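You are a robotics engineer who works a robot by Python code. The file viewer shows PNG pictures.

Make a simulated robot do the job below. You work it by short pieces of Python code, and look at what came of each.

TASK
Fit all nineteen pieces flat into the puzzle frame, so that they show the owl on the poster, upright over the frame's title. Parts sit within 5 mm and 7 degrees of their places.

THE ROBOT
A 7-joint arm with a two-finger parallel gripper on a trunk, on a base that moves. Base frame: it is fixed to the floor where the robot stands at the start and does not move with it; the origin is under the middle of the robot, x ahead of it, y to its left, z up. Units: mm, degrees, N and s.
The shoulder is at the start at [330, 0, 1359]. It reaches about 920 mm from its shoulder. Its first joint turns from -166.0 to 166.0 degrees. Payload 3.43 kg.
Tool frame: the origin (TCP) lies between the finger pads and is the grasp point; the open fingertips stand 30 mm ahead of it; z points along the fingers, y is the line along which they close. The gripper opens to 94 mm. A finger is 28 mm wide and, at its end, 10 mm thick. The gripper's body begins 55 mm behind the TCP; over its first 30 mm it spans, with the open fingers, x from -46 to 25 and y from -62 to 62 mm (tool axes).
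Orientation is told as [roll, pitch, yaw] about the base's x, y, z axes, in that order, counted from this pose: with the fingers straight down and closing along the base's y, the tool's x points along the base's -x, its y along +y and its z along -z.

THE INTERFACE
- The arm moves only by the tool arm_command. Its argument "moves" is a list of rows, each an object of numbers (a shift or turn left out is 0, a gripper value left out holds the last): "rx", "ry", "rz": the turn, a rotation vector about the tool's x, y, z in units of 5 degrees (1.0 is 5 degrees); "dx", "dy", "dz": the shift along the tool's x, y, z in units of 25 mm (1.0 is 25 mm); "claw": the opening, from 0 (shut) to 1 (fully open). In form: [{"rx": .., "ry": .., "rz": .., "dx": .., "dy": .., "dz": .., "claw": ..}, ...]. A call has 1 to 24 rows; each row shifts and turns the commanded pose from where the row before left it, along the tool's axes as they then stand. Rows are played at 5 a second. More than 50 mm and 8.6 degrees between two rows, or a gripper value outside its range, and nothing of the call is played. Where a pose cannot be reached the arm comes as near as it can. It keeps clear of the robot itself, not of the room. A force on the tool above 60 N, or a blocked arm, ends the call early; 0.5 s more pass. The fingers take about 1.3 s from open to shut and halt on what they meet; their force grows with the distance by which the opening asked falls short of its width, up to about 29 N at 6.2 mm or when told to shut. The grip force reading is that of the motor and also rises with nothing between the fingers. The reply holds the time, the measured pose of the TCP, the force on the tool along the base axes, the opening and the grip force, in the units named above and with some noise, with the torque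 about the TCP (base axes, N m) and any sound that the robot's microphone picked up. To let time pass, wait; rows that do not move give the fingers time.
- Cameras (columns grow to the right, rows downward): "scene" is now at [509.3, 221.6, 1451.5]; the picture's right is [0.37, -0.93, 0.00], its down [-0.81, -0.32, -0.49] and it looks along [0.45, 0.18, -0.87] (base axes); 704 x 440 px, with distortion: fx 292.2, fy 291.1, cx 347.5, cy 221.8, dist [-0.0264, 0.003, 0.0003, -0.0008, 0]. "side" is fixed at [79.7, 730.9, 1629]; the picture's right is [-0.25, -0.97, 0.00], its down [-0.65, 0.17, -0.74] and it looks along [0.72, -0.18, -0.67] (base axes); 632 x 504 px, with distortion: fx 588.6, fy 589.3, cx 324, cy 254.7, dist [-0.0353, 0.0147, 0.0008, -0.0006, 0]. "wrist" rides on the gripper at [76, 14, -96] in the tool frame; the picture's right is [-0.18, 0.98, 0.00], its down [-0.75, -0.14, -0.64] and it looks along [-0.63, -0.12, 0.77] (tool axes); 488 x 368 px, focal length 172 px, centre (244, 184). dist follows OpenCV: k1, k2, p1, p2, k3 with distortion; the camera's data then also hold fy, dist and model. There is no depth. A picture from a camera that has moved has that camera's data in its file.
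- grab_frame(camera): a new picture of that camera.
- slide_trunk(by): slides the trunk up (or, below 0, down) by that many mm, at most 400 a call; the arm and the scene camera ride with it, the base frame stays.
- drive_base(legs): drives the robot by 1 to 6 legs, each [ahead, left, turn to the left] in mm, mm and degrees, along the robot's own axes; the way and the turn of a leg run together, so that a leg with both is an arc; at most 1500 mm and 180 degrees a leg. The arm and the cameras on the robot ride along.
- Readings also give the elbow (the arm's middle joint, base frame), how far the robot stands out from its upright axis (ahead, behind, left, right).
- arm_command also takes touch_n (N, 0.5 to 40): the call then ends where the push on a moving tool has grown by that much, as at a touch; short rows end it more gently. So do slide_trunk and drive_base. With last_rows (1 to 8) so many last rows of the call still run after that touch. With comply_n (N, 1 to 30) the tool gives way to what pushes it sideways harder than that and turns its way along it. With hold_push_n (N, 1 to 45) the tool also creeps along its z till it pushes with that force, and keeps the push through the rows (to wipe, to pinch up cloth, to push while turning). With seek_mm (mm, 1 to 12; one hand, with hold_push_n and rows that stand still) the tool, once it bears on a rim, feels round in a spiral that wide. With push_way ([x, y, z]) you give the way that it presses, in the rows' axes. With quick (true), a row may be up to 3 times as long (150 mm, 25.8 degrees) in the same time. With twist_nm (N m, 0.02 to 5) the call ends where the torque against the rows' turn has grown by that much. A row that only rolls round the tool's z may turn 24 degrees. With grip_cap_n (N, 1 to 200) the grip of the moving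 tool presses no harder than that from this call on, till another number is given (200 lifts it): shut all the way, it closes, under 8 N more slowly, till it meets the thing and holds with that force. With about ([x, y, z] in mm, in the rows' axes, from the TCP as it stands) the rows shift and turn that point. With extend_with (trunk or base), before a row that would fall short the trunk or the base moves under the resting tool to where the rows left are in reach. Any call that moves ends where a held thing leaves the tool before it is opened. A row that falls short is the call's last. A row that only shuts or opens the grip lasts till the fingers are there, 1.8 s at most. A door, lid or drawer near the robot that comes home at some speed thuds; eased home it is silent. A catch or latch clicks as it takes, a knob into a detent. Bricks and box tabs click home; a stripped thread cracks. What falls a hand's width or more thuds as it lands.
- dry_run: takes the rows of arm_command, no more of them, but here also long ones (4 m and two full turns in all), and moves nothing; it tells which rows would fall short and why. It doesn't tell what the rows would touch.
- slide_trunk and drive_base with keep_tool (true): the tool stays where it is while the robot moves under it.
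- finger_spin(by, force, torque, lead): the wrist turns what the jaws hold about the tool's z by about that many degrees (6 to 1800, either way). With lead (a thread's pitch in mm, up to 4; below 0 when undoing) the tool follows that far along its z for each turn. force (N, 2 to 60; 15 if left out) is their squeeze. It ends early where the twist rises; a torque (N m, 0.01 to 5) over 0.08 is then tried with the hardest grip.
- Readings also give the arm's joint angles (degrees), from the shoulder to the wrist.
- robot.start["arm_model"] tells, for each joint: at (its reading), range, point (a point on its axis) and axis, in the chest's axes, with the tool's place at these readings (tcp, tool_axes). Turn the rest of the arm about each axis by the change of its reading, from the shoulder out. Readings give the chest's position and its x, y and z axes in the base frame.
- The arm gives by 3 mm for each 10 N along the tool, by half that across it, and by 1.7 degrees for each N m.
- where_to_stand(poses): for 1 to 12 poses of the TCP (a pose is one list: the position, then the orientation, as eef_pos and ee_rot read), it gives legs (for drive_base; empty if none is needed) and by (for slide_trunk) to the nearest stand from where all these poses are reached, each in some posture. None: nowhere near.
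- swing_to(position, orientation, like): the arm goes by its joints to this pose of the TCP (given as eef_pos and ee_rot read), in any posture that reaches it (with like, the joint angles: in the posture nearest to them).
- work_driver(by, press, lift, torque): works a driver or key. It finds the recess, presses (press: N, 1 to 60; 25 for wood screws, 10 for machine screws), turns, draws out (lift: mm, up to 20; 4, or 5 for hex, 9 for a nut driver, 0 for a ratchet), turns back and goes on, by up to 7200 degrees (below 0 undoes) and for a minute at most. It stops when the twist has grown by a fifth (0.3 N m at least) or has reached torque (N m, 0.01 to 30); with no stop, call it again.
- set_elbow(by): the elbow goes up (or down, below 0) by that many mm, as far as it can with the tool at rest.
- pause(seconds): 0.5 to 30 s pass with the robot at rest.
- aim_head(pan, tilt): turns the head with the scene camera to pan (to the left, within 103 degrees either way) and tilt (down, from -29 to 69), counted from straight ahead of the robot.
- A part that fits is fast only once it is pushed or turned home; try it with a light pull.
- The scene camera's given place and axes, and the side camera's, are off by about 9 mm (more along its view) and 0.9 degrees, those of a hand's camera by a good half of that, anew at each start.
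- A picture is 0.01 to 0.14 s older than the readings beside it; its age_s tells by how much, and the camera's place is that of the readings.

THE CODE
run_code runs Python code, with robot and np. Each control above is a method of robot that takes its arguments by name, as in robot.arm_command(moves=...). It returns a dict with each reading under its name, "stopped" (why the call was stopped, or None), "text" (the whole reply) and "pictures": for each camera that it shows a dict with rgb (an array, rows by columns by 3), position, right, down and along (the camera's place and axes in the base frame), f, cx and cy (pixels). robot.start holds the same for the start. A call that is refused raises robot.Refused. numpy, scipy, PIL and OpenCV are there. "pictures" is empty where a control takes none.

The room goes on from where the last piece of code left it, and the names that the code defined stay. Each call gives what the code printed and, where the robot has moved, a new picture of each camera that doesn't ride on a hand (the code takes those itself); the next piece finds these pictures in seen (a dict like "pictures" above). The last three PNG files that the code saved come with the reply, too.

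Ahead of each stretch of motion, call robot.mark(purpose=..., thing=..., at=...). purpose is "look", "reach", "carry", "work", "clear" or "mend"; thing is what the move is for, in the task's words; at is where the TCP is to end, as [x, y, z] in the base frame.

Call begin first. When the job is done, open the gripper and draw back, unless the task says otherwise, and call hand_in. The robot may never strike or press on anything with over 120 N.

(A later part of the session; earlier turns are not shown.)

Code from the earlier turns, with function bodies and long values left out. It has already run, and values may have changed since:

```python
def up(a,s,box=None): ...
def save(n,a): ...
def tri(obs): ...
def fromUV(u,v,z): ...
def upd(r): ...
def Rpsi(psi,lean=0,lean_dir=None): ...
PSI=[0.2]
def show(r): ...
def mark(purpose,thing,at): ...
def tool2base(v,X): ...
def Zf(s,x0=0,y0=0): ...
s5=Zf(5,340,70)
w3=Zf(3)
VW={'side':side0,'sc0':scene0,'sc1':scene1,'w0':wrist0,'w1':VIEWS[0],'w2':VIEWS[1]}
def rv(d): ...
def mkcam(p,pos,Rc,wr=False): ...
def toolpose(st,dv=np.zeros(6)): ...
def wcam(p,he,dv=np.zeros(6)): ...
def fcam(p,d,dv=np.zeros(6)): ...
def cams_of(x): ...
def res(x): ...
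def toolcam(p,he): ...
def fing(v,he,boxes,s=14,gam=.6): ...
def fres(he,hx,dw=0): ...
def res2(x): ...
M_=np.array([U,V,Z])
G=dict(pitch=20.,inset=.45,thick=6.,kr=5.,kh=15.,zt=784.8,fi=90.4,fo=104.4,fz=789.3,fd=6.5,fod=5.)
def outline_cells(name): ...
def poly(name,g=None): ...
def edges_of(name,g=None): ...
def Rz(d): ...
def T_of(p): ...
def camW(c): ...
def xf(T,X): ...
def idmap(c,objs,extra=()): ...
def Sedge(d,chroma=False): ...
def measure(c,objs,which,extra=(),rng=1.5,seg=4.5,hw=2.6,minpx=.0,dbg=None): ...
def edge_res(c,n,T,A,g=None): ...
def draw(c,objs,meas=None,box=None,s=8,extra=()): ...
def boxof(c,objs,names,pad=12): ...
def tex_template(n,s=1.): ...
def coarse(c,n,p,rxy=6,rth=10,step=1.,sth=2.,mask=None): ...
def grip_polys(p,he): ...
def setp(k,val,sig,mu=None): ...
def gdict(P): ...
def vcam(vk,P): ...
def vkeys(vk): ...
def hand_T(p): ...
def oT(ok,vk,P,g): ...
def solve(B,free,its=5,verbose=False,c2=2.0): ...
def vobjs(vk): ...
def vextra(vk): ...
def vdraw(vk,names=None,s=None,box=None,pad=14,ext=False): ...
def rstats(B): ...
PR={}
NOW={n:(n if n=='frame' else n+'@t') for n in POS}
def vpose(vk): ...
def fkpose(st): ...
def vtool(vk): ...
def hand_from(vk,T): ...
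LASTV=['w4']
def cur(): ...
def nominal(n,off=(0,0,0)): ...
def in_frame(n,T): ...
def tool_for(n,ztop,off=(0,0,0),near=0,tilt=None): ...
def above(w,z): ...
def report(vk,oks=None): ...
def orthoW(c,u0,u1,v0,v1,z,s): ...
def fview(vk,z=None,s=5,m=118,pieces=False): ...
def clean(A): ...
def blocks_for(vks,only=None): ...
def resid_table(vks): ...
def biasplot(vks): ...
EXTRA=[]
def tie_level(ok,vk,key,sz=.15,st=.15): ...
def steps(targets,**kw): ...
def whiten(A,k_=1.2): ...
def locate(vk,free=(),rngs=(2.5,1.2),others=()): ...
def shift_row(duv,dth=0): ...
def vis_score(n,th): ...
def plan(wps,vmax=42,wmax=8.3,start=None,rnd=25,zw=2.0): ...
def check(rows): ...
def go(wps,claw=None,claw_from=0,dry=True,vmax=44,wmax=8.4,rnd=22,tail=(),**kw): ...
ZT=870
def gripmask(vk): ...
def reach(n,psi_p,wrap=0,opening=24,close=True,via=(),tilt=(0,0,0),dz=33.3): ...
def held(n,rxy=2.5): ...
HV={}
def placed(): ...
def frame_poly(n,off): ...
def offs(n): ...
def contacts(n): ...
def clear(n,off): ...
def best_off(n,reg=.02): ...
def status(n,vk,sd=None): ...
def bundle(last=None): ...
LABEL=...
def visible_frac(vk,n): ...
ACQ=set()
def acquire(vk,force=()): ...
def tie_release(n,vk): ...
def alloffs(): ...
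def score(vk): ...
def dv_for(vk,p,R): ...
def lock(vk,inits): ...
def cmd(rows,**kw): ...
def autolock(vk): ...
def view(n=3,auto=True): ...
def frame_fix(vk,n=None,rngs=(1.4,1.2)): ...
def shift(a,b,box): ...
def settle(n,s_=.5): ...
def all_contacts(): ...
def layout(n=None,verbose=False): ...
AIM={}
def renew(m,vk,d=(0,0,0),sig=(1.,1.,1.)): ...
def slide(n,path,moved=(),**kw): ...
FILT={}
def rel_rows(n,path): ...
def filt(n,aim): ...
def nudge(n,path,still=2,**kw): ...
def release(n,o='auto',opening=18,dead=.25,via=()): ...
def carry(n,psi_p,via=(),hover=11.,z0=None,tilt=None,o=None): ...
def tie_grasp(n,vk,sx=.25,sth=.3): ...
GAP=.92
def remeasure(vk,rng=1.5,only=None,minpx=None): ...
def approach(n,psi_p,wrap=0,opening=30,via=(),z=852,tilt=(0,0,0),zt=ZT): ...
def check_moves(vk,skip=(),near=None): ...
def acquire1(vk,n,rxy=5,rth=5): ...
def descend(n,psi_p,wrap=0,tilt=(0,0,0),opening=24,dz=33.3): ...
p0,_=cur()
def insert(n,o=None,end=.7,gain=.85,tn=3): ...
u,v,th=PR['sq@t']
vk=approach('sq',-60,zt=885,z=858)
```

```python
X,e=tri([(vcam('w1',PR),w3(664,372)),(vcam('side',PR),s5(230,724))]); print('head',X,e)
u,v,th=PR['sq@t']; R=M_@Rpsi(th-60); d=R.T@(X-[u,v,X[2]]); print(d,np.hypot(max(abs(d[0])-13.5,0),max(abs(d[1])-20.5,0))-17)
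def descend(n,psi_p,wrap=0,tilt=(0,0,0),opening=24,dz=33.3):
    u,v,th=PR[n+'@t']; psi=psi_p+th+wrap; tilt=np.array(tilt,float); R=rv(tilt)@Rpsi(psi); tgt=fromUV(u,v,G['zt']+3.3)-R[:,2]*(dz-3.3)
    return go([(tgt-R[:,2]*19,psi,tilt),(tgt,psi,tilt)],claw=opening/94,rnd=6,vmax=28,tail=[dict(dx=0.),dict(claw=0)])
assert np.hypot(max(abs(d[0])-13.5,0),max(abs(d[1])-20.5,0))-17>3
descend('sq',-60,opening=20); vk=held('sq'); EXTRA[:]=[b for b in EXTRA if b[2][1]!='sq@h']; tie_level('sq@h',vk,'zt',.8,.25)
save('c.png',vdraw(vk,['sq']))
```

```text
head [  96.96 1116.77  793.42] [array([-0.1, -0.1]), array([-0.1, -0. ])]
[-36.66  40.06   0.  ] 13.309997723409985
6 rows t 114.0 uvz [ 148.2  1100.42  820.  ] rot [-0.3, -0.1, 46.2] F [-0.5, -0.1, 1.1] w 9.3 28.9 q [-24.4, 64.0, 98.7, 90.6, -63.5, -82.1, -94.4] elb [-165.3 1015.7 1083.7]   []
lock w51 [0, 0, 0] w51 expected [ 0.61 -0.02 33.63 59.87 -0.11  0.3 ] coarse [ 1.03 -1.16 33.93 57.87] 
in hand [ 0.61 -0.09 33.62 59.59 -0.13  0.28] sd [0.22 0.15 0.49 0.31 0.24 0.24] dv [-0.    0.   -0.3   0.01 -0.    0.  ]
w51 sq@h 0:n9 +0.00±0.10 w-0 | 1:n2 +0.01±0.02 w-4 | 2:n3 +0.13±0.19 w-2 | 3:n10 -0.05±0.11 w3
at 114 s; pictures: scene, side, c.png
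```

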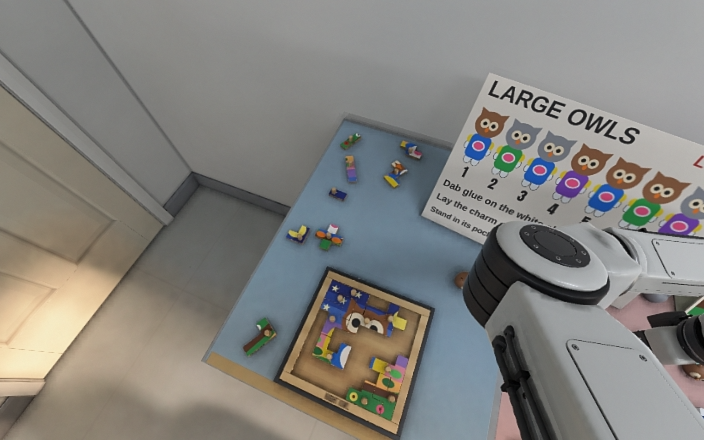

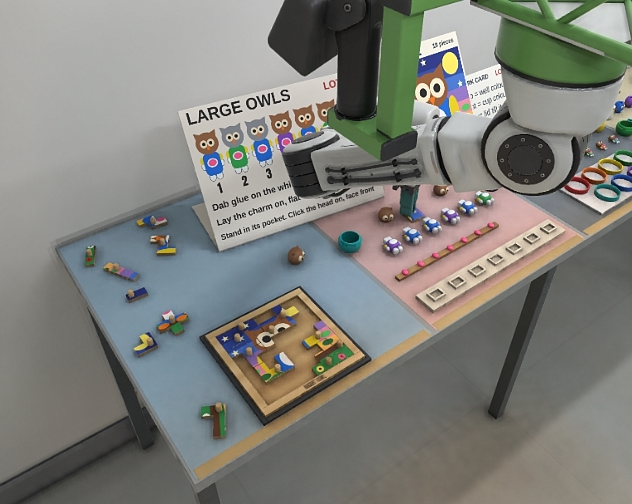

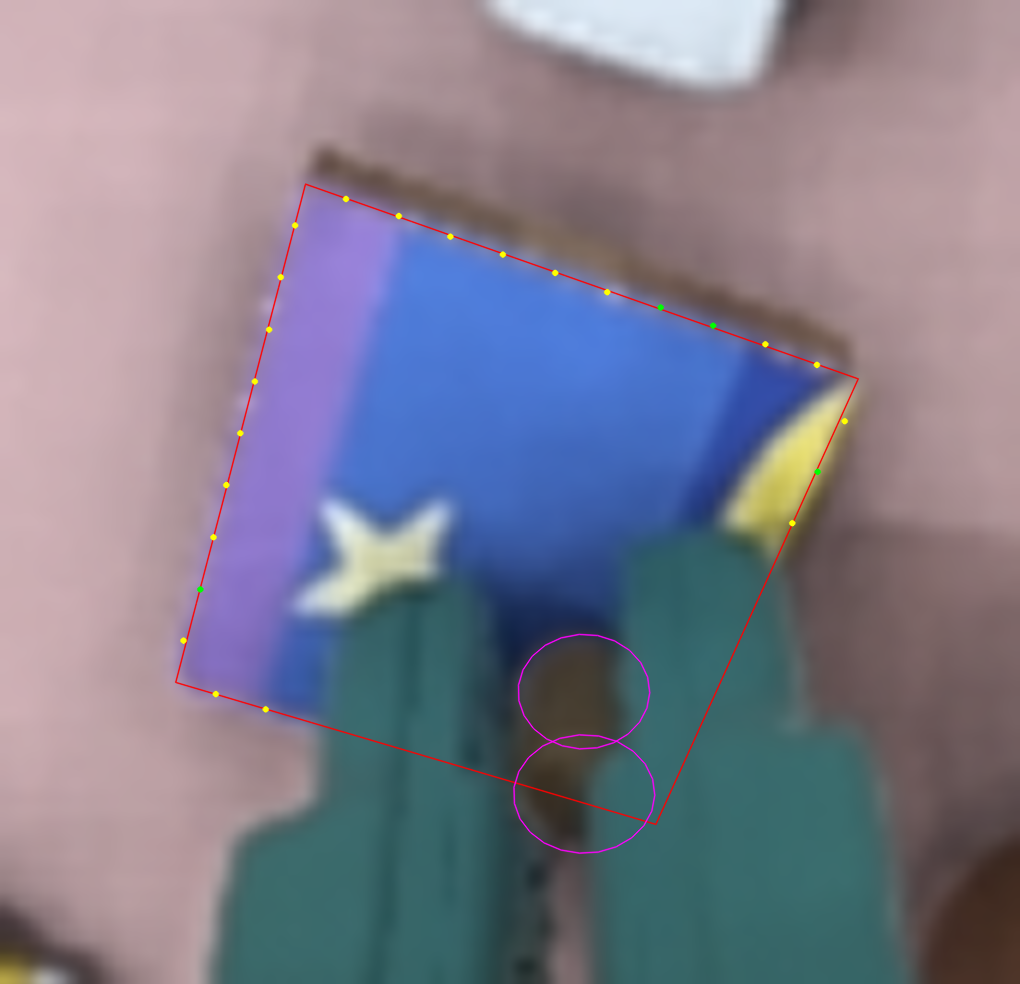

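```python
p0,_=cur()
vk=carry('sq',-60,z0=[(np.r_[p0[:2],892],PSI[0])],hover=11.5); alloffs()
save('b.png',vdraw(vk,s=3))
e=offs('sq'); assert np.abs(e[:2]-AIM['sq'][:2]).max()<3
r=insert('sq',o=best_off('sq')); save('c.png',vdraw(LASTV[0],['sq'],pad=25))
```

```text
aim [-0.48 -0.25  0.02] {'eyeR': np.float64(1.29), 'frame': np.float64(1.39), 'T': np.float64(1.57)}
17 rows t 117.6 uvz [-217.1   978.86  837.  ] rot [0.0, 0.1, -38.0] F [0.4, 0.0, 0.0] w 9.3 29.1 q [-86.2, 80.6, 118.9, 116.9, -67.3, -69.5, 22.5] elb [-421.6  752.4 1168.3]   []
lock w52 [202, 202, 202]    this view: eyeR [-0.12  0.11 -0.06] ±0.21 n30; T [0.12 0.04 0.09] ±0.22 n27; eyeL [-0.04 -0.14  0.17] ±0.17 n31; flow [ 0.13  0.   -0.07] ±0.21 n29; L [ 0.23  0.   -0.12] ±0.70 n9
w52 sq off [  0.01  -0.74   0.09 803.22] clear {'eyeR': np.float64(1.8), 'frame': np.float64(0.87), 'T': np.float64(1.09)} tool [ -0.06   0.11 -37.95] dv [-0.35 -0.15 -0.28 -0.04  0.05  0.05] sd 
   hand [ 0.57 -0.14 33.5  59.6  -0.13  0.3 ]
{'eyeR': [-1.2, 0.13, -0.02], 'T': [0.65, -0.94, 0.1], 'eyeL': [-0.24, -0.09, 0.24], 'leaf': [0.43, -0.49, 0.2], 'stars': [-0.87, -0.4, -0.27], 'flow': [0.87, 0.19, -0.13], 'U': [0.95, -0.4, -0.19], 'starL': [-0.08, -0.09, -0.08], 'L': [-1.74, -0.05, 0.15]}
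aim [-0.49 -0.24  0.02] {'eyeR': np.float64(1.29), 'frame': np.float64(1.4), 'T': np.float64(1.57)}
t 119.8 uvz [-217.94  980.27  824.5 ] rot [-0.1, 0.2, -38.0] F [-0.6, 0.5, -0.7] w 9.3 29.3 q [-85.9, 79.6, 119.7, 115.6, -66.4, -68.9, 22.9] elb [-421.9  756.3 1164.9]   []
lock w53 [217, 217, 217]    this view: eyeR [-0.05  0.06  0.  ] ±0.20 n25; T [0.04 0.09 0.13] ±0.20 n28; eyeL [-0.02 -0.18  0.19] ±0.17 n32; flow [0.33 0.   0.12] ±0.23 n27; L [0.07 0.   0.25] ±0.70 n7
w53 sq off [ -0.67   0.65   0.15 792.15] clear {'eyeR': np.float64(0.43), 'frame': np.float64(1.52), 'T': np.float64(2.47)} tool [ -0.1    0.13 -37.93] dv [-0.28 -0.27  1.13 -0.05 -0.06  0.07] sd 
   hand [ 0.56 -0.16 33.48 59.63 -0.14  0.29]
   cmd [ -0.42   0.42  -0.08 -11.38] err [-0.26  0.97  0.13  0.31] dq [ 0.3 -1.   0.8 -1.3  0.9  0.6  0.4]
at 120 s; pictures: scene, side, b.png, c.png
```

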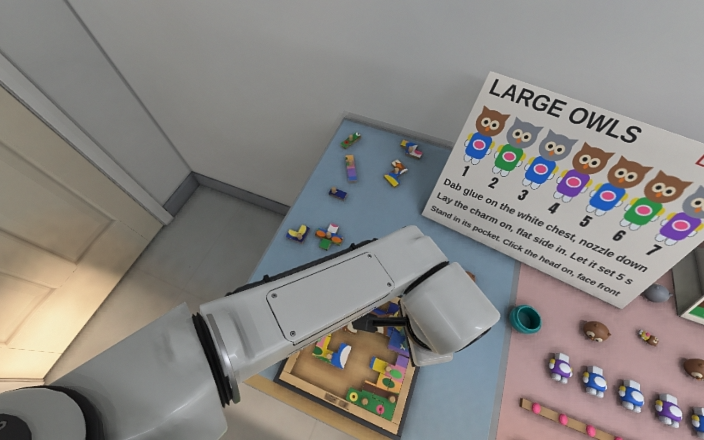

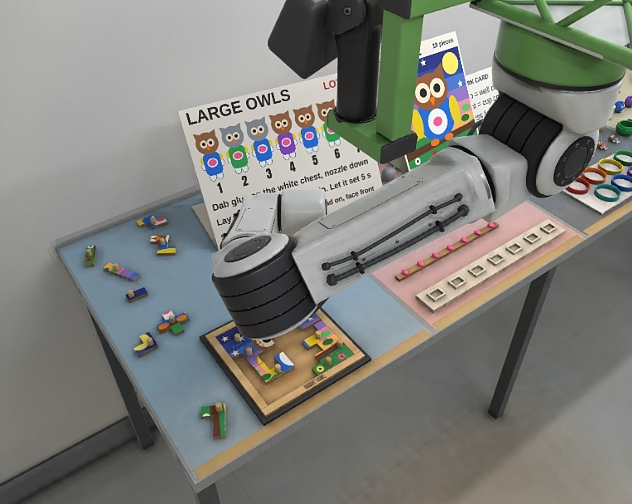

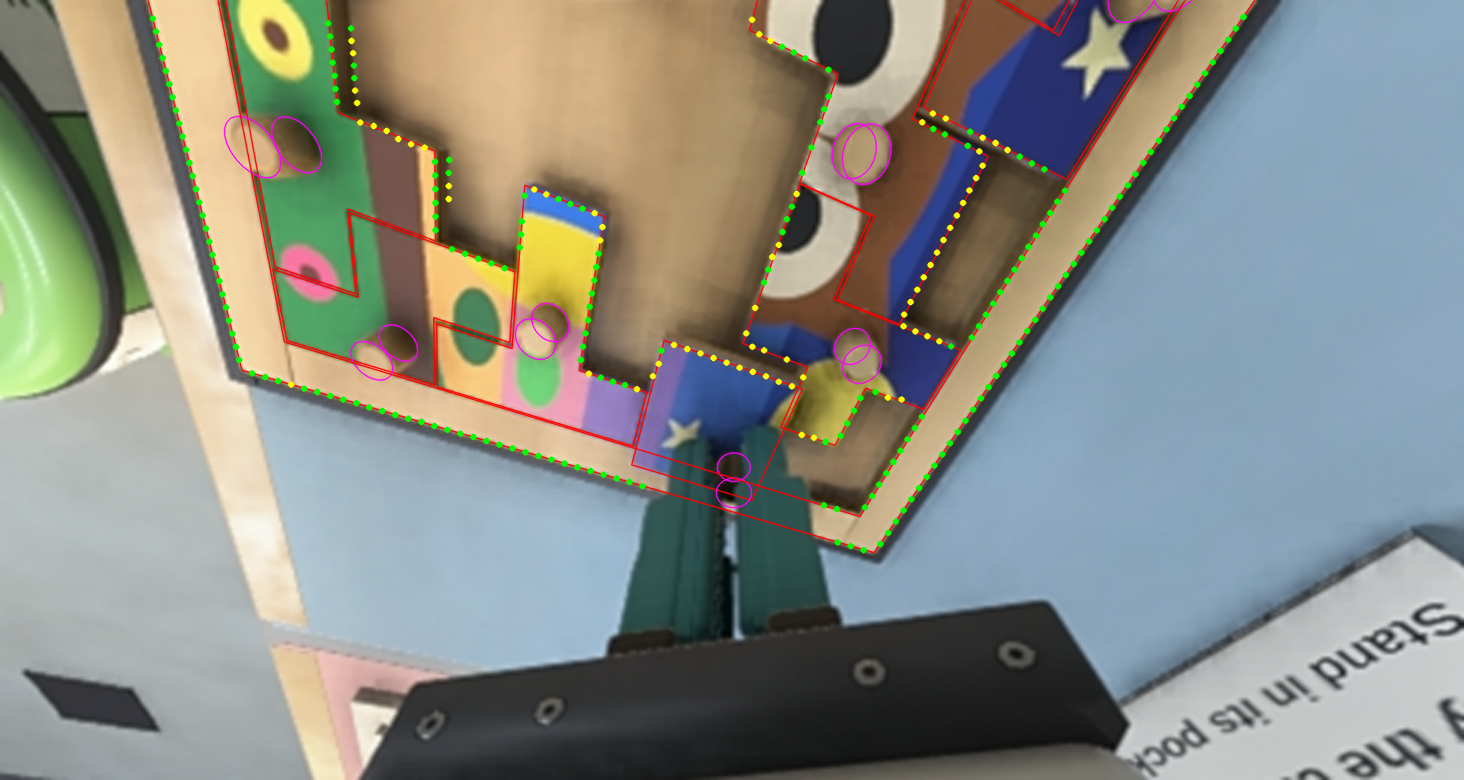

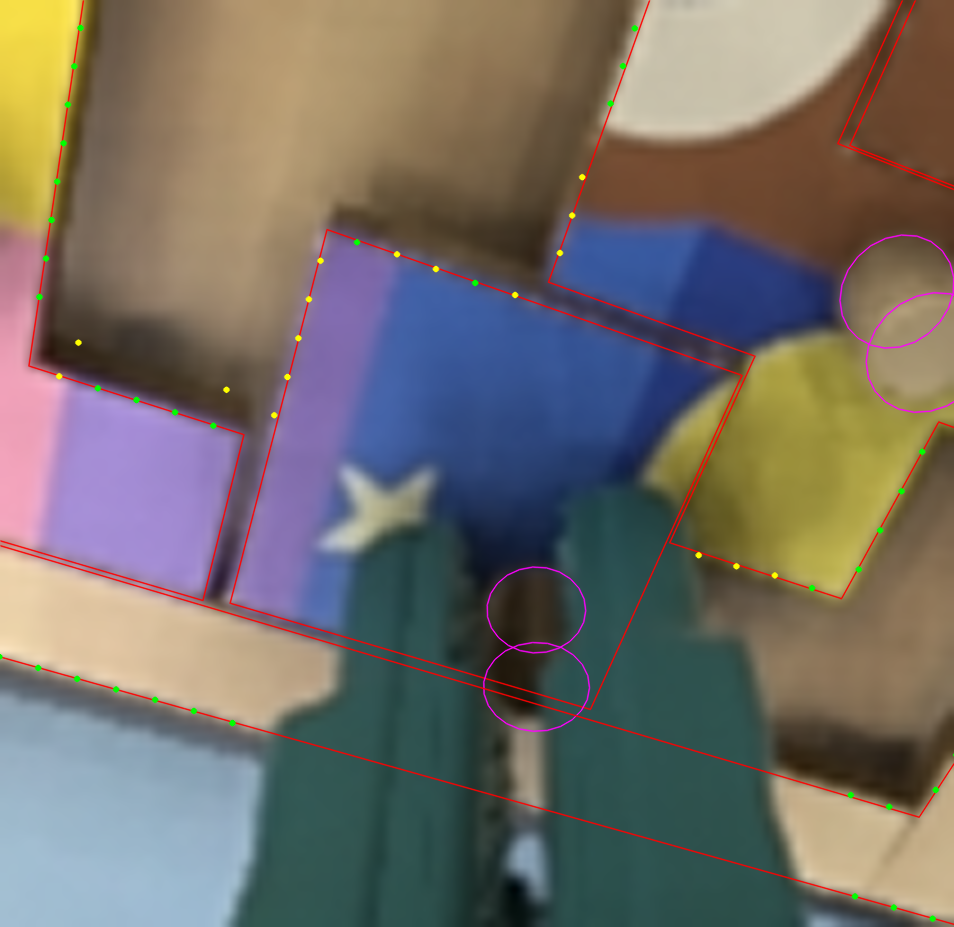

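```python
vk=release('sq')
reach('moon',-20); vk=held('moon'); tie_grasp('moon',vk); acquire(vk)
save('c.png',vdraw(vk,['moon']))
```

```text
future min gaps {'red': np.float64(0.76), 'branch': np.float64(0.74), 'feet': np.float64(0.56), 'strip': np.float64(0.69), 'beak': np.float64(0.54), 'chest': np.float64(0.24), 'dom': np.float64(0.88), 'moon': np.float64(0.8), 'P': np.float64(0.76)}
best final [ 0.5  -0.15 -0.01] now [ -0.67   0.65   0.15 792.15] filt [-0.67  0.65  0.15]
t 120.9 uvz [-217.47  977.93  825.2 ] rot [0.0, 0.2, -38.0] F [-0.5, 0.5, -0.6] w 18.4 0.0 q [-86.0, 79.5, 119.9, 115.8, -66.1, -69.0, 22.6] elb [-421.9  756.3 1164.9]   []
lock w54 [211, 211, 212]    this view: eyeR [0.01 0.05 0.07] ±0.22 n24; T [0.07 0.07 0.04] ±0.20 n26; eyeL [ 0.04 -0.17  0.1 ] ±0.22 n28; flow [ 0.07 -0.02 -0.07] ±0.21 n30
w54 sq off [  0.28  -0.67  -0.05 791.14] clear {'eyeR': np.float64(1.72), 'frame': np.float64(0.63), 'T': np.float64(1.12)} tool [ -0.05   0.15 -37.94] dv [ 1.06 -0.83 -0.24 -0.07 -0.01  0.06] sd 
   by hand pose [  0.78  -0.62   0.14 791.48] aimed [ 0.5  -0.15  0.15]
{'eyeR': [-1.21, 0.15, -0.01], 'T': [0.67, -0.94, 0.11], 'eyeL': [-0.26, -0.1, 0.27], 'leaf': [0.43, -0.5, 0.15], 'stars': [-0.87, -0.4, -0.27], 'flow': [0.89, 0.19, -0.12], 'U': [0.95, -0.4, -0.19], 'starL': [-0.08, -0.09, -0.08], 'sq': [0.28, -0.67, -0.05], 'L': [-1.69, -0.08, 0.34]}
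13 rows t 124.4 uvz [-489.25 1087.15  820.4 ] rot [0.1, -0.2, -88.2] F [-0.6, 1.2, 0.9] w 8.9 28.9 q [-80.1, 77.0, 109.3, 57.6, -89.2, -67.0, 130.2] elb [-408.1  794.8 1157.4]   []
lock w55 [57, 57, 57] w55 expected [-0.32 -0.19 34.11 20.05 -0.17 -0.05] coarse [ 0.29 -1.53 34.11 16.05] 
in hand [-0.15 -0.24 34.11 20.37 -0.15 -0.03] sd [0.17 0.19 0.19 0.4  0.24 0.22] dv [ 0.22  0.4  -0.21  0.03  0.05 -0.02]
w55 moon@h 0:n3 -0.03±0.16 w4 | 1:n4 +0.00±0.05 w2 | 2:n4 -0.19±0.21 w3 | 3:n3 -0.05±0.06 w-3 | 4:n2 +0.16±0.08 w-4 | 5:n3 -0.13±0.07 w1
at 124 s; pictures: scene, side, c.png
```

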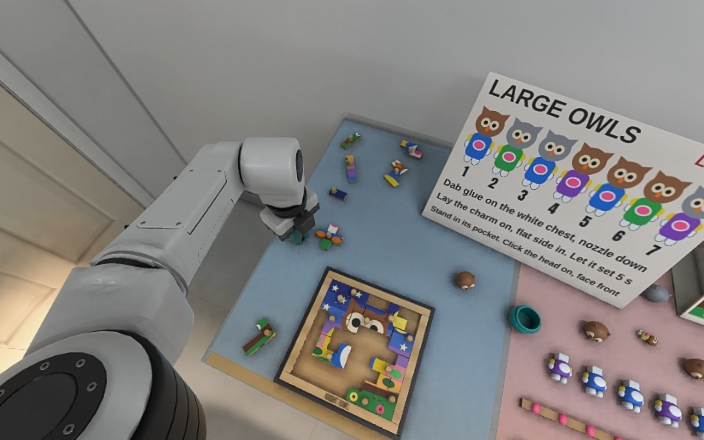

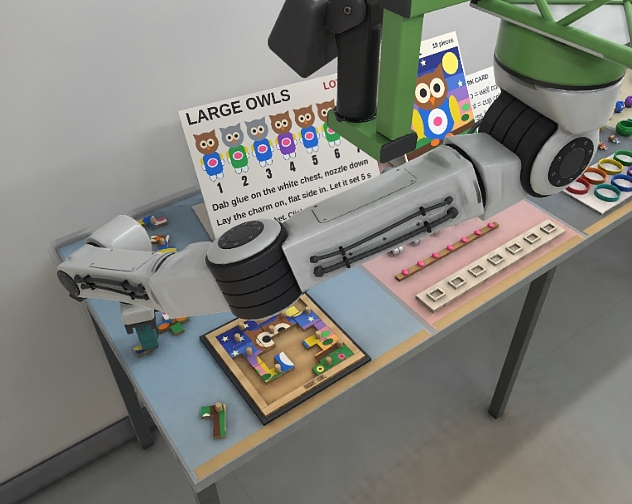

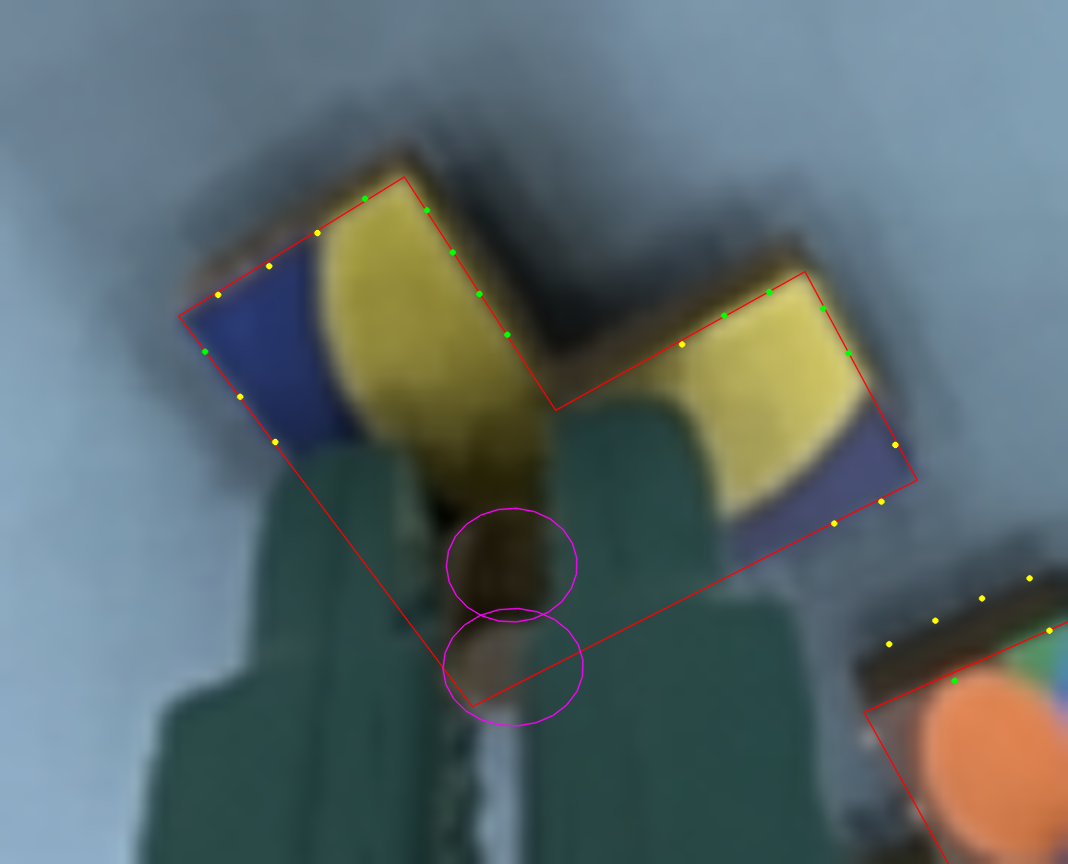

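```python
import inspect
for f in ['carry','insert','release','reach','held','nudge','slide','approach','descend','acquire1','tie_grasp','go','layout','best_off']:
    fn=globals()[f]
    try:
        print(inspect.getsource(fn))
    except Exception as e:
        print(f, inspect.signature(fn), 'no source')
print(best_off('moon'))
```

```text
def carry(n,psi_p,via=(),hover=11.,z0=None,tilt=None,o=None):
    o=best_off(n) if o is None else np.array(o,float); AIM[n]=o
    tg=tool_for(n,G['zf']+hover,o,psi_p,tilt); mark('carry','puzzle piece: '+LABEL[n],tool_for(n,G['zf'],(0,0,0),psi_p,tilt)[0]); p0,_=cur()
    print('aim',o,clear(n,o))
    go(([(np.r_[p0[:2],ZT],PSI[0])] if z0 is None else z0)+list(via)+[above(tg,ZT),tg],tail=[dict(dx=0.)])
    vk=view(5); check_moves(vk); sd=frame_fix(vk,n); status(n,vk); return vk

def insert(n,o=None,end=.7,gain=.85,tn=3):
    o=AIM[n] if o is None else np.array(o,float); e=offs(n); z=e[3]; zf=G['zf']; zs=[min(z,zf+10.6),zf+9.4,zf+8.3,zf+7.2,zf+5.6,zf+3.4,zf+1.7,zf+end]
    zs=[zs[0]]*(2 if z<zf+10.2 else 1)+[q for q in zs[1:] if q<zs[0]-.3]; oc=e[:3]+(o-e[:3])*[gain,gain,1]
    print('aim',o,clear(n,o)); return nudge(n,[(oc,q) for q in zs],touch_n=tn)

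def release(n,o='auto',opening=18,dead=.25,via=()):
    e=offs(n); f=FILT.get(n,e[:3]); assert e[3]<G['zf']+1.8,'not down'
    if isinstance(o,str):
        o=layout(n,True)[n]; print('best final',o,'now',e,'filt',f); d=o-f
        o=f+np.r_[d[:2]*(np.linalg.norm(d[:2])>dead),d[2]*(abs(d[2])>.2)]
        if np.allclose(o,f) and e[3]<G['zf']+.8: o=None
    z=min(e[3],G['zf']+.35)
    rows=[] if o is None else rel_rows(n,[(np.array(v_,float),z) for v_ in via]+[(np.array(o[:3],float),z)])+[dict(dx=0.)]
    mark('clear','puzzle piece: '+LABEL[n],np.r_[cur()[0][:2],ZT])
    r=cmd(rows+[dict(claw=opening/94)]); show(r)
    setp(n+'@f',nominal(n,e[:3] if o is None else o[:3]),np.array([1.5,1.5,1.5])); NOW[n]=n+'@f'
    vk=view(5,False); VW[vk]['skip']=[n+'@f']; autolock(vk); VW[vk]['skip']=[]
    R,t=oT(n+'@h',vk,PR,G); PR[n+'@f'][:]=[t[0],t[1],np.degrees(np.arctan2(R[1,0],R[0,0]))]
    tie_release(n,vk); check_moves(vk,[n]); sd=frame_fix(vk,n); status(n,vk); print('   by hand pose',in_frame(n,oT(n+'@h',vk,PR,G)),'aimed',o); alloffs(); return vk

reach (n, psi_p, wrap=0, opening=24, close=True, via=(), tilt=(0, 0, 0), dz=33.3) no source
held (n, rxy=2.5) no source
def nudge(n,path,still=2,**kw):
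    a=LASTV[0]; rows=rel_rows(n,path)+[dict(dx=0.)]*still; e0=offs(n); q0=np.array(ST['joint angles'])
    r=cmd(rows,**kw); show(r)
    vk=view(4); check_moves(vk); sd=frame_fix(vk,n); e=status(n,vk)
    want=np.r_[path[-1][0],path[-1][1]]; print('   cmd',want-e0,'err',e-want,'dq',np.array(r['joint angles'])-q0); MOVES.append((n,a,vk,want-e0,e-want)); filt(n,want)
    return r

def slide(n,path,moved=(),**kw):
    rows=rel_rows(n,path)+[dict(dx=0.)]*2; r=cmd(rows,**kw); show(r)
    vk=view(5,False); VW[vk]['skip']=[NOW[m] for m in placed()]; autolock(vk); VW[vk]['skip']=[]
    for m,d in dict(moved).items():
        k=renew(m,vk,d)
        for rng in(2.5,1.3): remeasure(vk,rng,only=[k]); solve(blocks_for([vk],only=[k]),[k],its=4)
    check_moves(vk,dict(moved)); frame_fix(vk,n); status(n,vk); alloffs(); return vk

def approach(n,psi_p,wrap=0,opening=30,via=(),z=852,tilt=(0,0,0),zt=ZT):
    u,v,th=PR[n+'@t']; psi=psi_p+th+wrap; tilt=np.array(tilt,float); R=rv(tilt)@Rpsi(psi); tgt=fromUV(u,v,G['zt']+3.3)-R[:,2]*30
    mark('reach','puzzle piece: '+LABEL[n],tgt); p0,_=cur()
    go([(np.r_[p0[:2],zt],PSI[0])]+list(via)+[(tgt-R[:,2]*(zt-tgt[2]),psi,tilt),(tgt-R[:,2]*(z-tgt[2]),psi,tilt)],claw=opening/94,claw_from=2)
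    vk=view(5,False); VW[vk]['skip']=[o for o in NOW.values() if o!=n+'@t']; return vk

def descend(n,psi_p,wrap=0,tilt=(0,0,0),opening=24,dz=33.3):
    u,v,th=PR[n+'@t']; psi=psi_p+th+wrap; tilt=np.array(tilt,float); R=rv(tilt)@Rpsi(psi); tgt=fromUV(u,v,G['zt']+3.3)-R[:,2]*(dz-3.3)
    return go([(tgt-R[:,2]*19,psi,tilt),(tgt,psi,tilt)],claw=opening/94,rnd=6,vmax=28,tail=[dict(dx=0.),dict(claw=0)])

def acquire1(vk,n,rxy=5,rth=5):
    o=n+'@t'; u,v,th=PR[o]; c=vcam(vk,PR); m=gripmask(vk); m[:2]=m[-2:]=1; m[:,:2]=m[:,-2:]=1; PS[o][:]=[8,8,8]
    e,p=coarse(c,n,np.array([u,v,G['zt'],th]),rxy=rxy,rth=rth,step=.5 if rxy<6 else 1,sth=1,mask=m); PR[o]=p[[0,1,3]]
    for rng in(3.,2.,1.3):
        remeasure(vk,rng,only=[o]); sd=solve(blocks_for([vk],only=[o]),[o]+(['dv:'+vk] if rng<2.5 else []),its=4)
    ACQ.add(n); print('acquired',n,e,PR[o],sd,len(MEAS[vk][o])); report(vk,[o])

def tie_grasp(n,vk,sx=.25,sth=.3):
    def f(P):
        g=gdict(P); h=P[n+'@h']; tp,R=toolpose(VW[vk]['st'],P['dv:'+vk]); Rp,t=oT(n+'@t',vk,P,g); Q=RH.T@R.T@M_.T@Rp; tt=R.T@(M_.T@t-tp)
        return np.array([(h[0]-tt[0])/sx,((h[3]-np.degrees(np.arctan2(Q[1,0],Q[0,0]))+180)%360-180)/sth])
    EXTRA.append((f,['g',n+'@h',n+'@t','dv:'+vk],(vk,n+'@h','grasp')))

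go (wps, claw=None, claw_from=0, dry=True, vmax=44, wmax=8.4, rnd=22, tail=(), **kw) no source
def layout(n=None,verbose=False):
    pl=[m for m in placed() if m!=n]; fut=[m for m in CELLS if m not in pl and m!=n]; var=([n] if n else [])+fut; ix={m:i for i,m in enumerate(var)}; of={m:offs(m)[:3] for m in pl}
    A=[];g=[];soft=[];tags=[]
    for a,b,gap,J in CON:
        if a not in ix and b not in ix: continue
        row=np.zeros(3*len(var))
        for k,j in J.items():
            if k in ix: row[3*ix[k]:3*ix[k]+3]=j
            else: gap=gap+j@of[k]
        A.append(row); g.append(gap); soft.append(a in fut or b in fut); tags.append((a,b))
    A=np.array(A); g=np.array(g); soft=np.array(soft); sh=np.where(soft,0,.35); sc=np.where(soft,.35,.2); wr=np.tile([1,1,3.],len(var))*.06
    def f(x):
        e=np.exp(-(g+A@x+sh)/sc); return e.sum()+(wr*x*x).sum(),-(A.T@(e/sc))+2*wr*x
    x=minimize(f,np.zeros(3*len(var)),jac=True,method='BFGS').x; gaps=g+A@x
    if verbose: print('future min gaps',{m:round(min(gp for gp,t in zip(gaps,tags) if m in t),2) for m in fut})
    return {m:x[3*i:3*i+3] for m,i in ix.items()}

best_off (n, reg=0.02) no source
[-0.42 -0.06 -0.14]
at 124 s; pictures: none, as the robot has not moved
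```

```python
vk=carry('moon',-20)
save('a',vdraw(vk,None,3) if False else fview(vk))
```

```text
aim [-0.42 -0.06 -0.14] {'eyeR': np.float64(0.74), 'frame': np.float64(0.91), 'sq': np.float64(1.51)}
16 rows t 127.9 uvz [-217.63 1017.46  834.2 ] rot [0.2, 0.1, 0.7] F [0.4, -0.5, -0.8] w 8.9 28.9 q [-83.3, 75.7, 113.9, 110.4, -67.2, -73.8, -12.6] elb [-413.4  774.3 1147.6]   []
lock w56 [148, 148, 148]    this view: eyeR [-0.04 -0.2  -0.58] ±0.28 n14; T [-0.01 -0.03 -0.08] ±0.14 n19; eyeL [-0.18 -0.16  0.35] ±0.28 n24; sq [-0.08  0.04 -0.05] ±0.43 n12; L [-0.1  -0.02  0.01] ±0.70 n13
w56 moon off [ -0.08  -0.72  -0.46 799.46] clear {'eyeR': np.float64(0.15), 'frame': np.float64(0.93), 'sq': np.float64(0.8)} tool [0.18 0.1  0.87] dv [ 0.5   0.41 -0.59 -0.02  0.    0.17] sd 
   hand [-0.09 -0.33 34.14 20.22 -0.13 -0.06]
Traceback (most recent call last):
  File "code64", line 3, in <module>
    save('a',vdraw(vk,None,3) if False else fview(vk))
    ~~~~^^^^^^^^^^^^^^^^^^^^^^^^^^^^^^^^^^^^^^^^^^^^^^
  File "code1", line 15, in save
    def save(n,a): Image.fromarray(a).save(n)
                   ~~~~~~~~~~~~~~~~~~~~~~~^^^
ValueError: unknown file extension:
at 128 s; pictures: scene, side
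```

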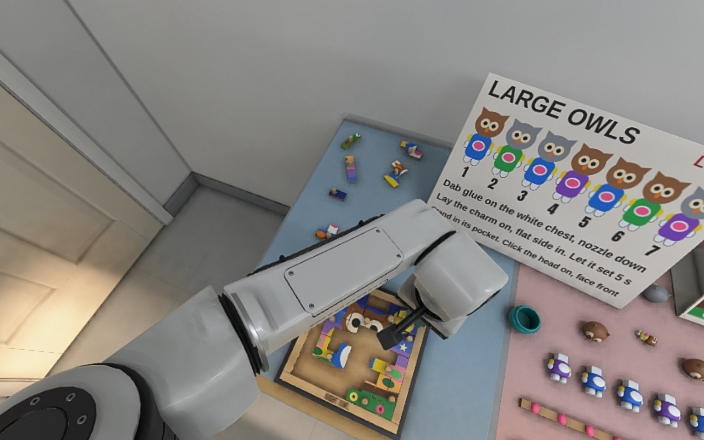

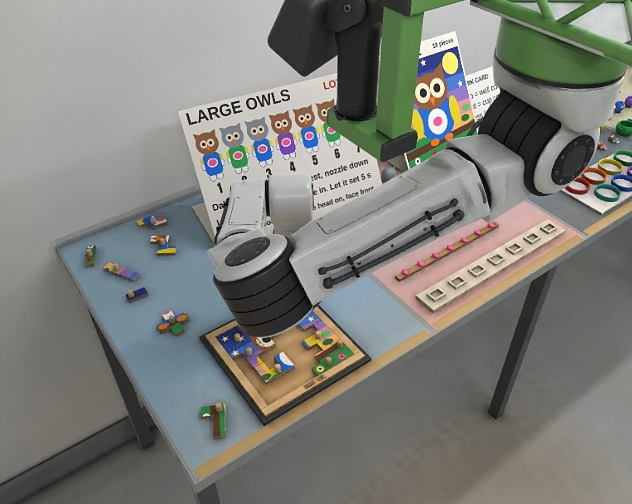

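```python
vk=LASTV[0]; print(vk)
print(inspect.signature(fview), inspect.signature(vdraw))
r=fview(vk)
print(type(r))
if r is not None and hasattr(r,'shape'): save('a.png',r)
```

```text
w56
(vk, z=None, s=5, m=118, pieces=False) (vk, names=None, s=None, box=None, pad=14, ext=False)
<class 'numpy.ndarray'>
at 128 s; pictures: a.png
```

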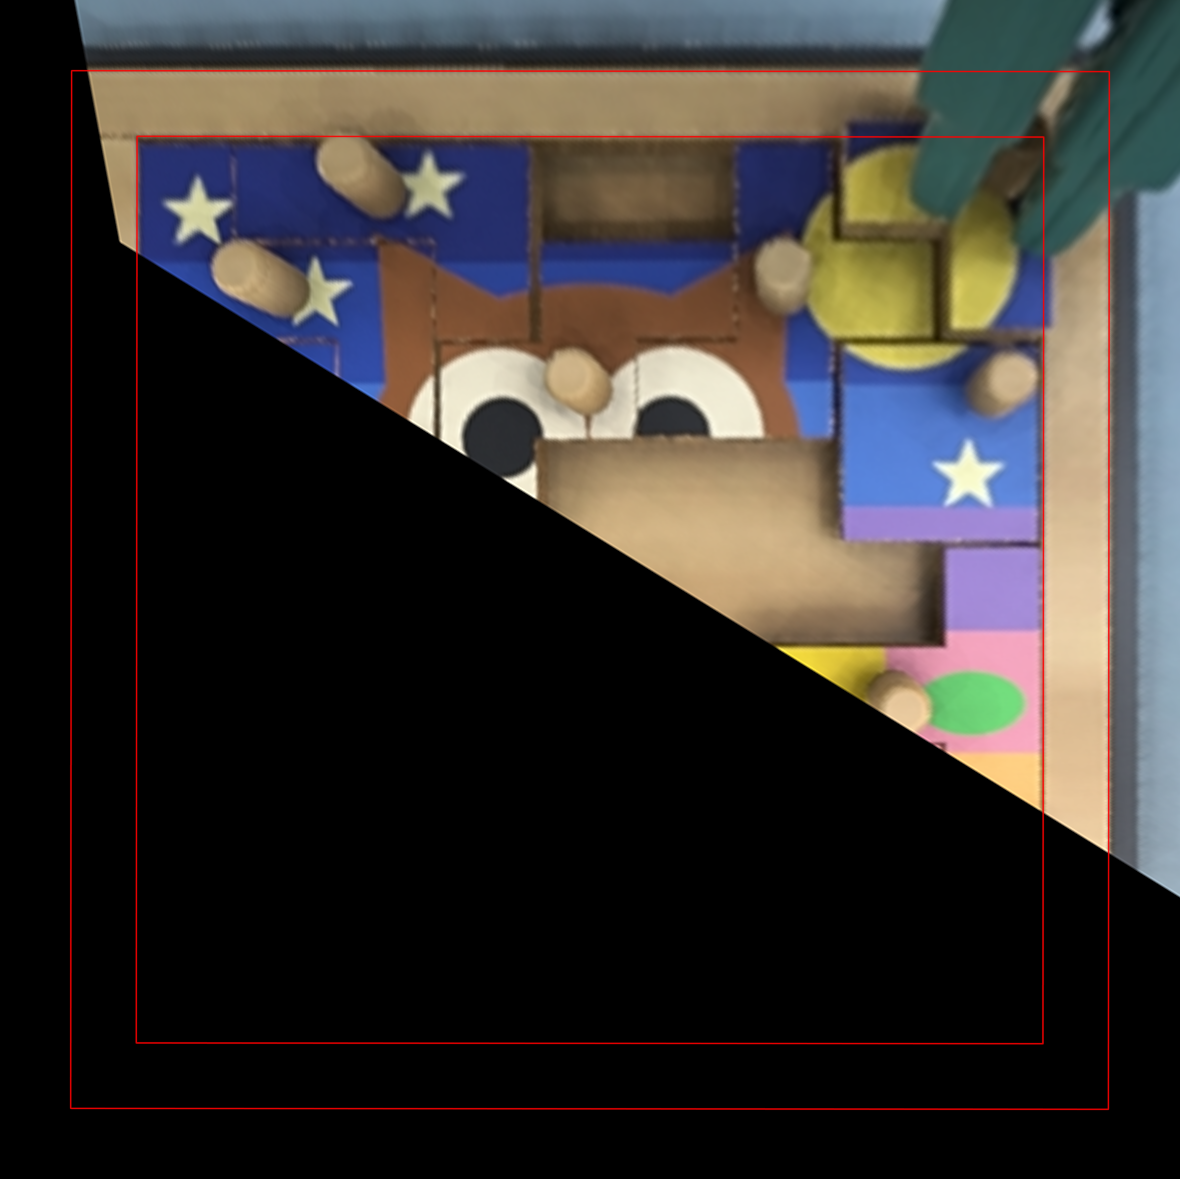

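```python
r=insert('moon')
```

```text
aim [-0.42 -0.06 -0.14] {'eyeR': np.float64(0.75), 'frame': np.float64(0.91), 'sq': np.float64(1.5)}
t 129.8 uvz [-216.85 1018.88  827.  ] rot [0.3, 0.2, 1.3] F [-0.5, 0.1, 0.1] w 8.9 28.8 q [-83.2, 75.1, 114.2, 109.5, -66.8, -73.5, -12.6] elb [-410.6  775.9 1142.3]   []
lock w57 [159, 156, 155]    this view: eyeR [-0.07 -0.13 -0.52] ±0.28 n14; T [-0.02  0.04 -0.09] ±0.16 n18; eyeL [-0.16 -0.19  0.38] ±0.26 n23; sq [ 0.01 -0.01 -0.12] ±0.40 n13; L [-0.   -0.01 -0.02] ±0.70 n14
w57 moon off [ -0.5    0.72   0.03 793.4 ] clear {'eyeR': np.float64(1.48), 'frame': np.float64(0.2), 'sq': np.float64(2.26)} tool [0.19 0.11 1.35] dv [ 0.1   1.53  0.54 -0.11 -0.1   0.05] sd 
   hand [-0.07 -0.34 34.14 20.23 -0.13 -0.06]
   cmd [-0.29  0.56  0.32 -7.62] err [-0.13  0.88  0.17  1.56] dq [ 0.1 -0.6  0.3 -0.9  0.4  0.3  0. ]
at 130 s; pictures: scene, side
```

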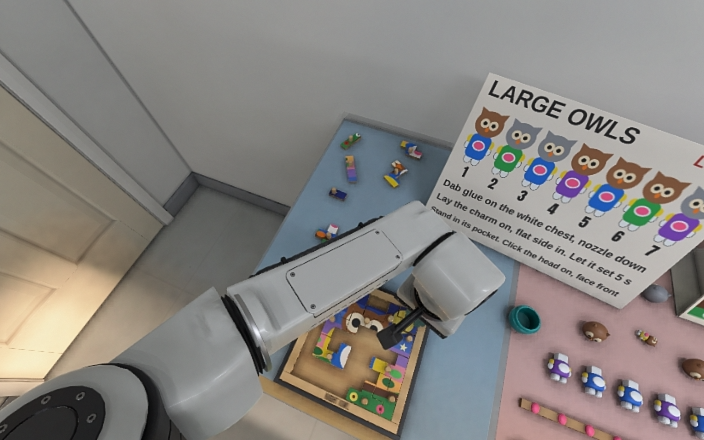

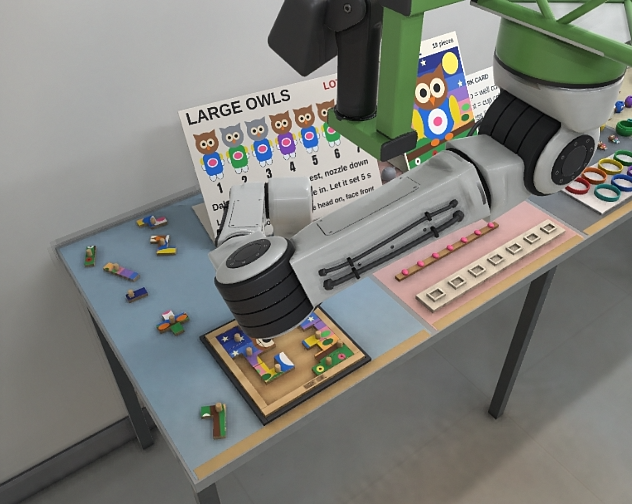

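```python
def release(n,o='auto',opening=18,dead=.25,via=()):
    e=offs(n); f=FILT.get(n,e[:3]); assert e[3]<G['zf']+3.2,'not down'
    if isinstance(o,str):
        o=layout(n,True)[n]; print('best final',o,'now',e,'filt',f); d=o-f
        o=f+np.r_[d[:2]*(np.linalg.norm(d[:2])>dead),d[2]*(abs(d[2])>.2)]
        if np.allclose(o,f) and e[3]<G['zf']+.8: o=None
    z=min(e[3],G['zf']+.35)
    rows=[] if o is None else rel_rows(n,[(np.array(v_,float),z) for v_ in via]+[(np.array(o[:3],float),z)])+[dict(dx=0.)]
    mark('clear','puzzle piece: '+LABEL[n],np.r_[cur()[0][:2],ZT])
    r=cmd(rows+[dict(claw=opening/94)]); show(r)
    setp(n+'@f',nominal(n,e[:3] if o is None else o[:3]),np.array([1.5,1.5,1.5])); NOW[n]=n+'@f'
    vk=view(5,False); VW[vk]['skip']=[n+'@f']; autolock(vk); VW[vk]['skip']=[]
    R,t=oT(n+'@h',vk,PR,G); PR[n+'@f'][:]=[t[0],t[1],np.degrees(np.arctan2(R[1,0],R[0,0]))]
    tie_release(n,vk); check_moves(vk,[n]); sd=frame_fix(vk,n); status(n,vk); print('   by hand pose',in_frame(n,oT(n+'@h',vk,PR,G)),'aimed',o); alloffs(); return vk
vk=release('moon',o=(-0.45,0.3,0))
save('a.png',fview(vk))
```

```text
t 130.9 uvz [-217.91 1017.57  825.7 ] rot [0.3, 0.3, 1.3] F [-0.7, -0.1, -0.3] w 17.9 0.1 q [-82.9, 75.3, 114.9, 109.3, -66.7, -72.7, -12.8] elb [-411.2  777.1 1141. ]   []
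lock w58 [155, 155, 154]    this view: eyeR [ 0.26 -0.02 -0.21] ±0.20 n17; T [ 0.02  0.05 -0.07] ±0.14 n19; eyeL [-0.22 -0.13  0.13] ±0.26 n27; sq [ 0.01  0.03 -0.05] ±0.41 n13; L [-0.04 -0.02  0.21] ±0.70 n14
w58 moon off [ -0.5   -0.16   0.02 791.14] clear {'eyeR': np.float64(0.6), 'frame': np.float64(1.08), 'sq': np.float64(1.37)} tool [0.19 0.15 1.35] dv [ 0.9   0.69 -0.85 -0.11 -0.15  0.05] sd 
   by hand pose [ -0.5   -0.17   0.02 790.71] aimed (-0.45, 0.3, 0)
{'eyeR': [-1.2, 0.16, -0.08], 'T': [0.67, -0.93, 0.08], 'eyeL': [-0.27, -0.12, 0.29], 'moon': [-0.5, -0.16, 0.02], 'leaf': [0.43, -0.5, 0.15], 'stars': [-0.59, -0.4, -0.23], 'flow': [0.89, 0.19, -0.12], 'U': [0.95, -0.4, -0.19], 'starL': [-0.08, -0.09, -0.08], 'sq': [0.27, -0.64, -0.15], 'L': [-1.71, -0.08, 0.37]}
at 131 s; pictures: scene, side, a.png
```

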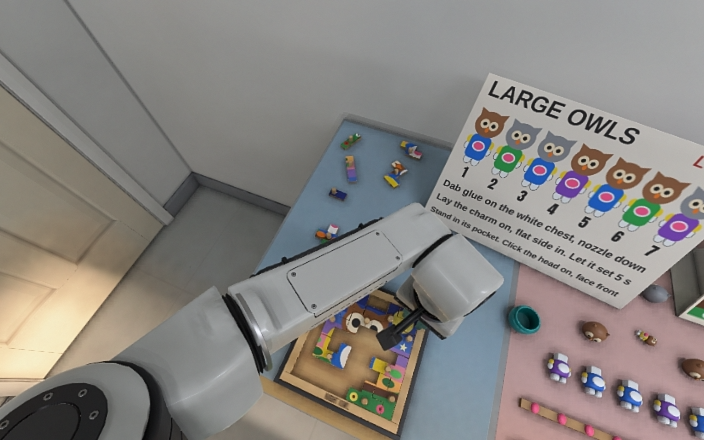

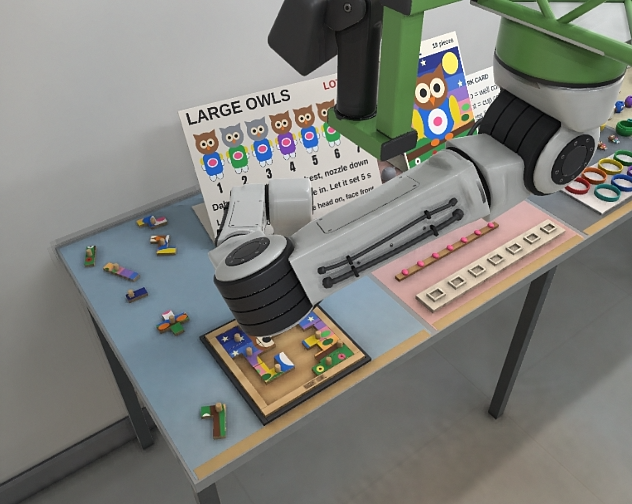

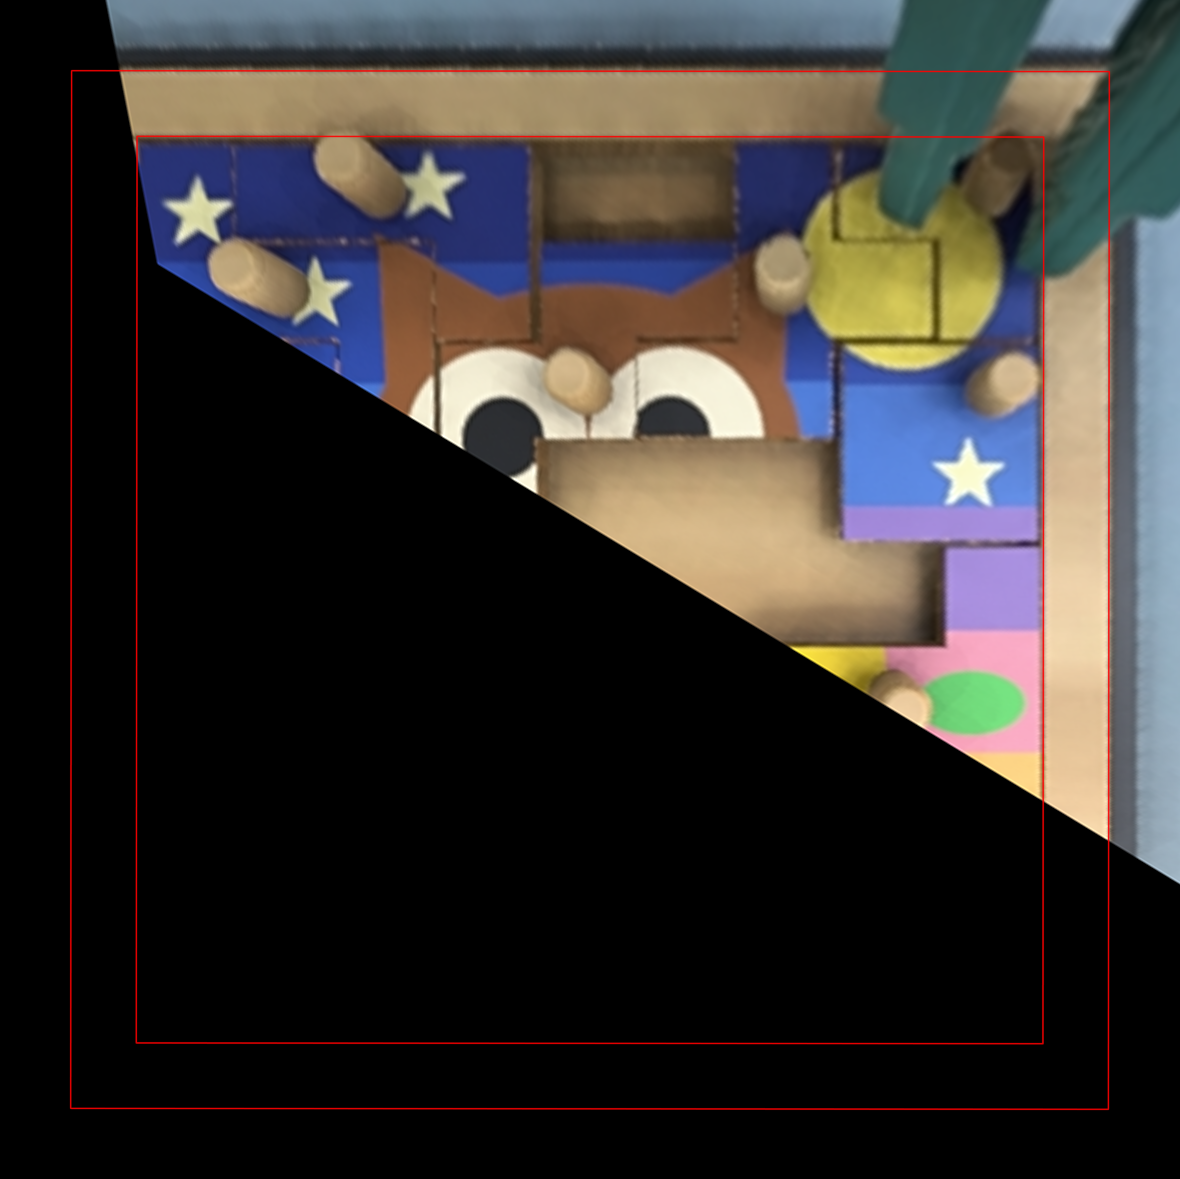

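```python
print(PR['feet@t'], 'feet' in ACQ, 'branch' in ACQ, PR['branch@t'])
reach('feet',0)
vk=held('feet')
save('a.png',vdraw(vk))
```

```text
[-433.48 1113.48   -1.19] True True [-455.38  892.09 -118.77]
12 rows t 134.4 uvz [-434.04 1113.58  819.6 ] rot [0.0, -0.2, 20.1] F [0.4, 0.4, 0.5] w 8.6 29.0 q [-78.3, 74.2, 104.7, 64.2, -81.6, -70.1, 12.3] elb [-401.4  805.  1139.7]   []
lock w59 [63, 62, 32] w59 expected [ 0.23 -0.05 32.93  0.34 -0.24  0.06] coarse [-2.24  0.82 32.78  4.35] 
in hand [-0.12 -0.18 32.95  0.49 -0.23  0.06] sd [0.24 0.17 0.34 0.45 0.24 0.23] dv [ 0.17 -0.45 -0.6  -0.05 -0.05 -0.03]
w59 feet@h 0:n2 +0.16±0.13 w4 | 1:n3 -0.03±0.09 w0 | 2:n5 -0.09±0.07 w3 | 3:n3 -0.11±0.09 w-2 | 5:n2 -0.31±0.58 w-3 | 10:n1 -0.06±0.00 w-4 | 11:n2 -0.20±0.01 w-1
at 134 s; pictures: scene, side, a.png
```

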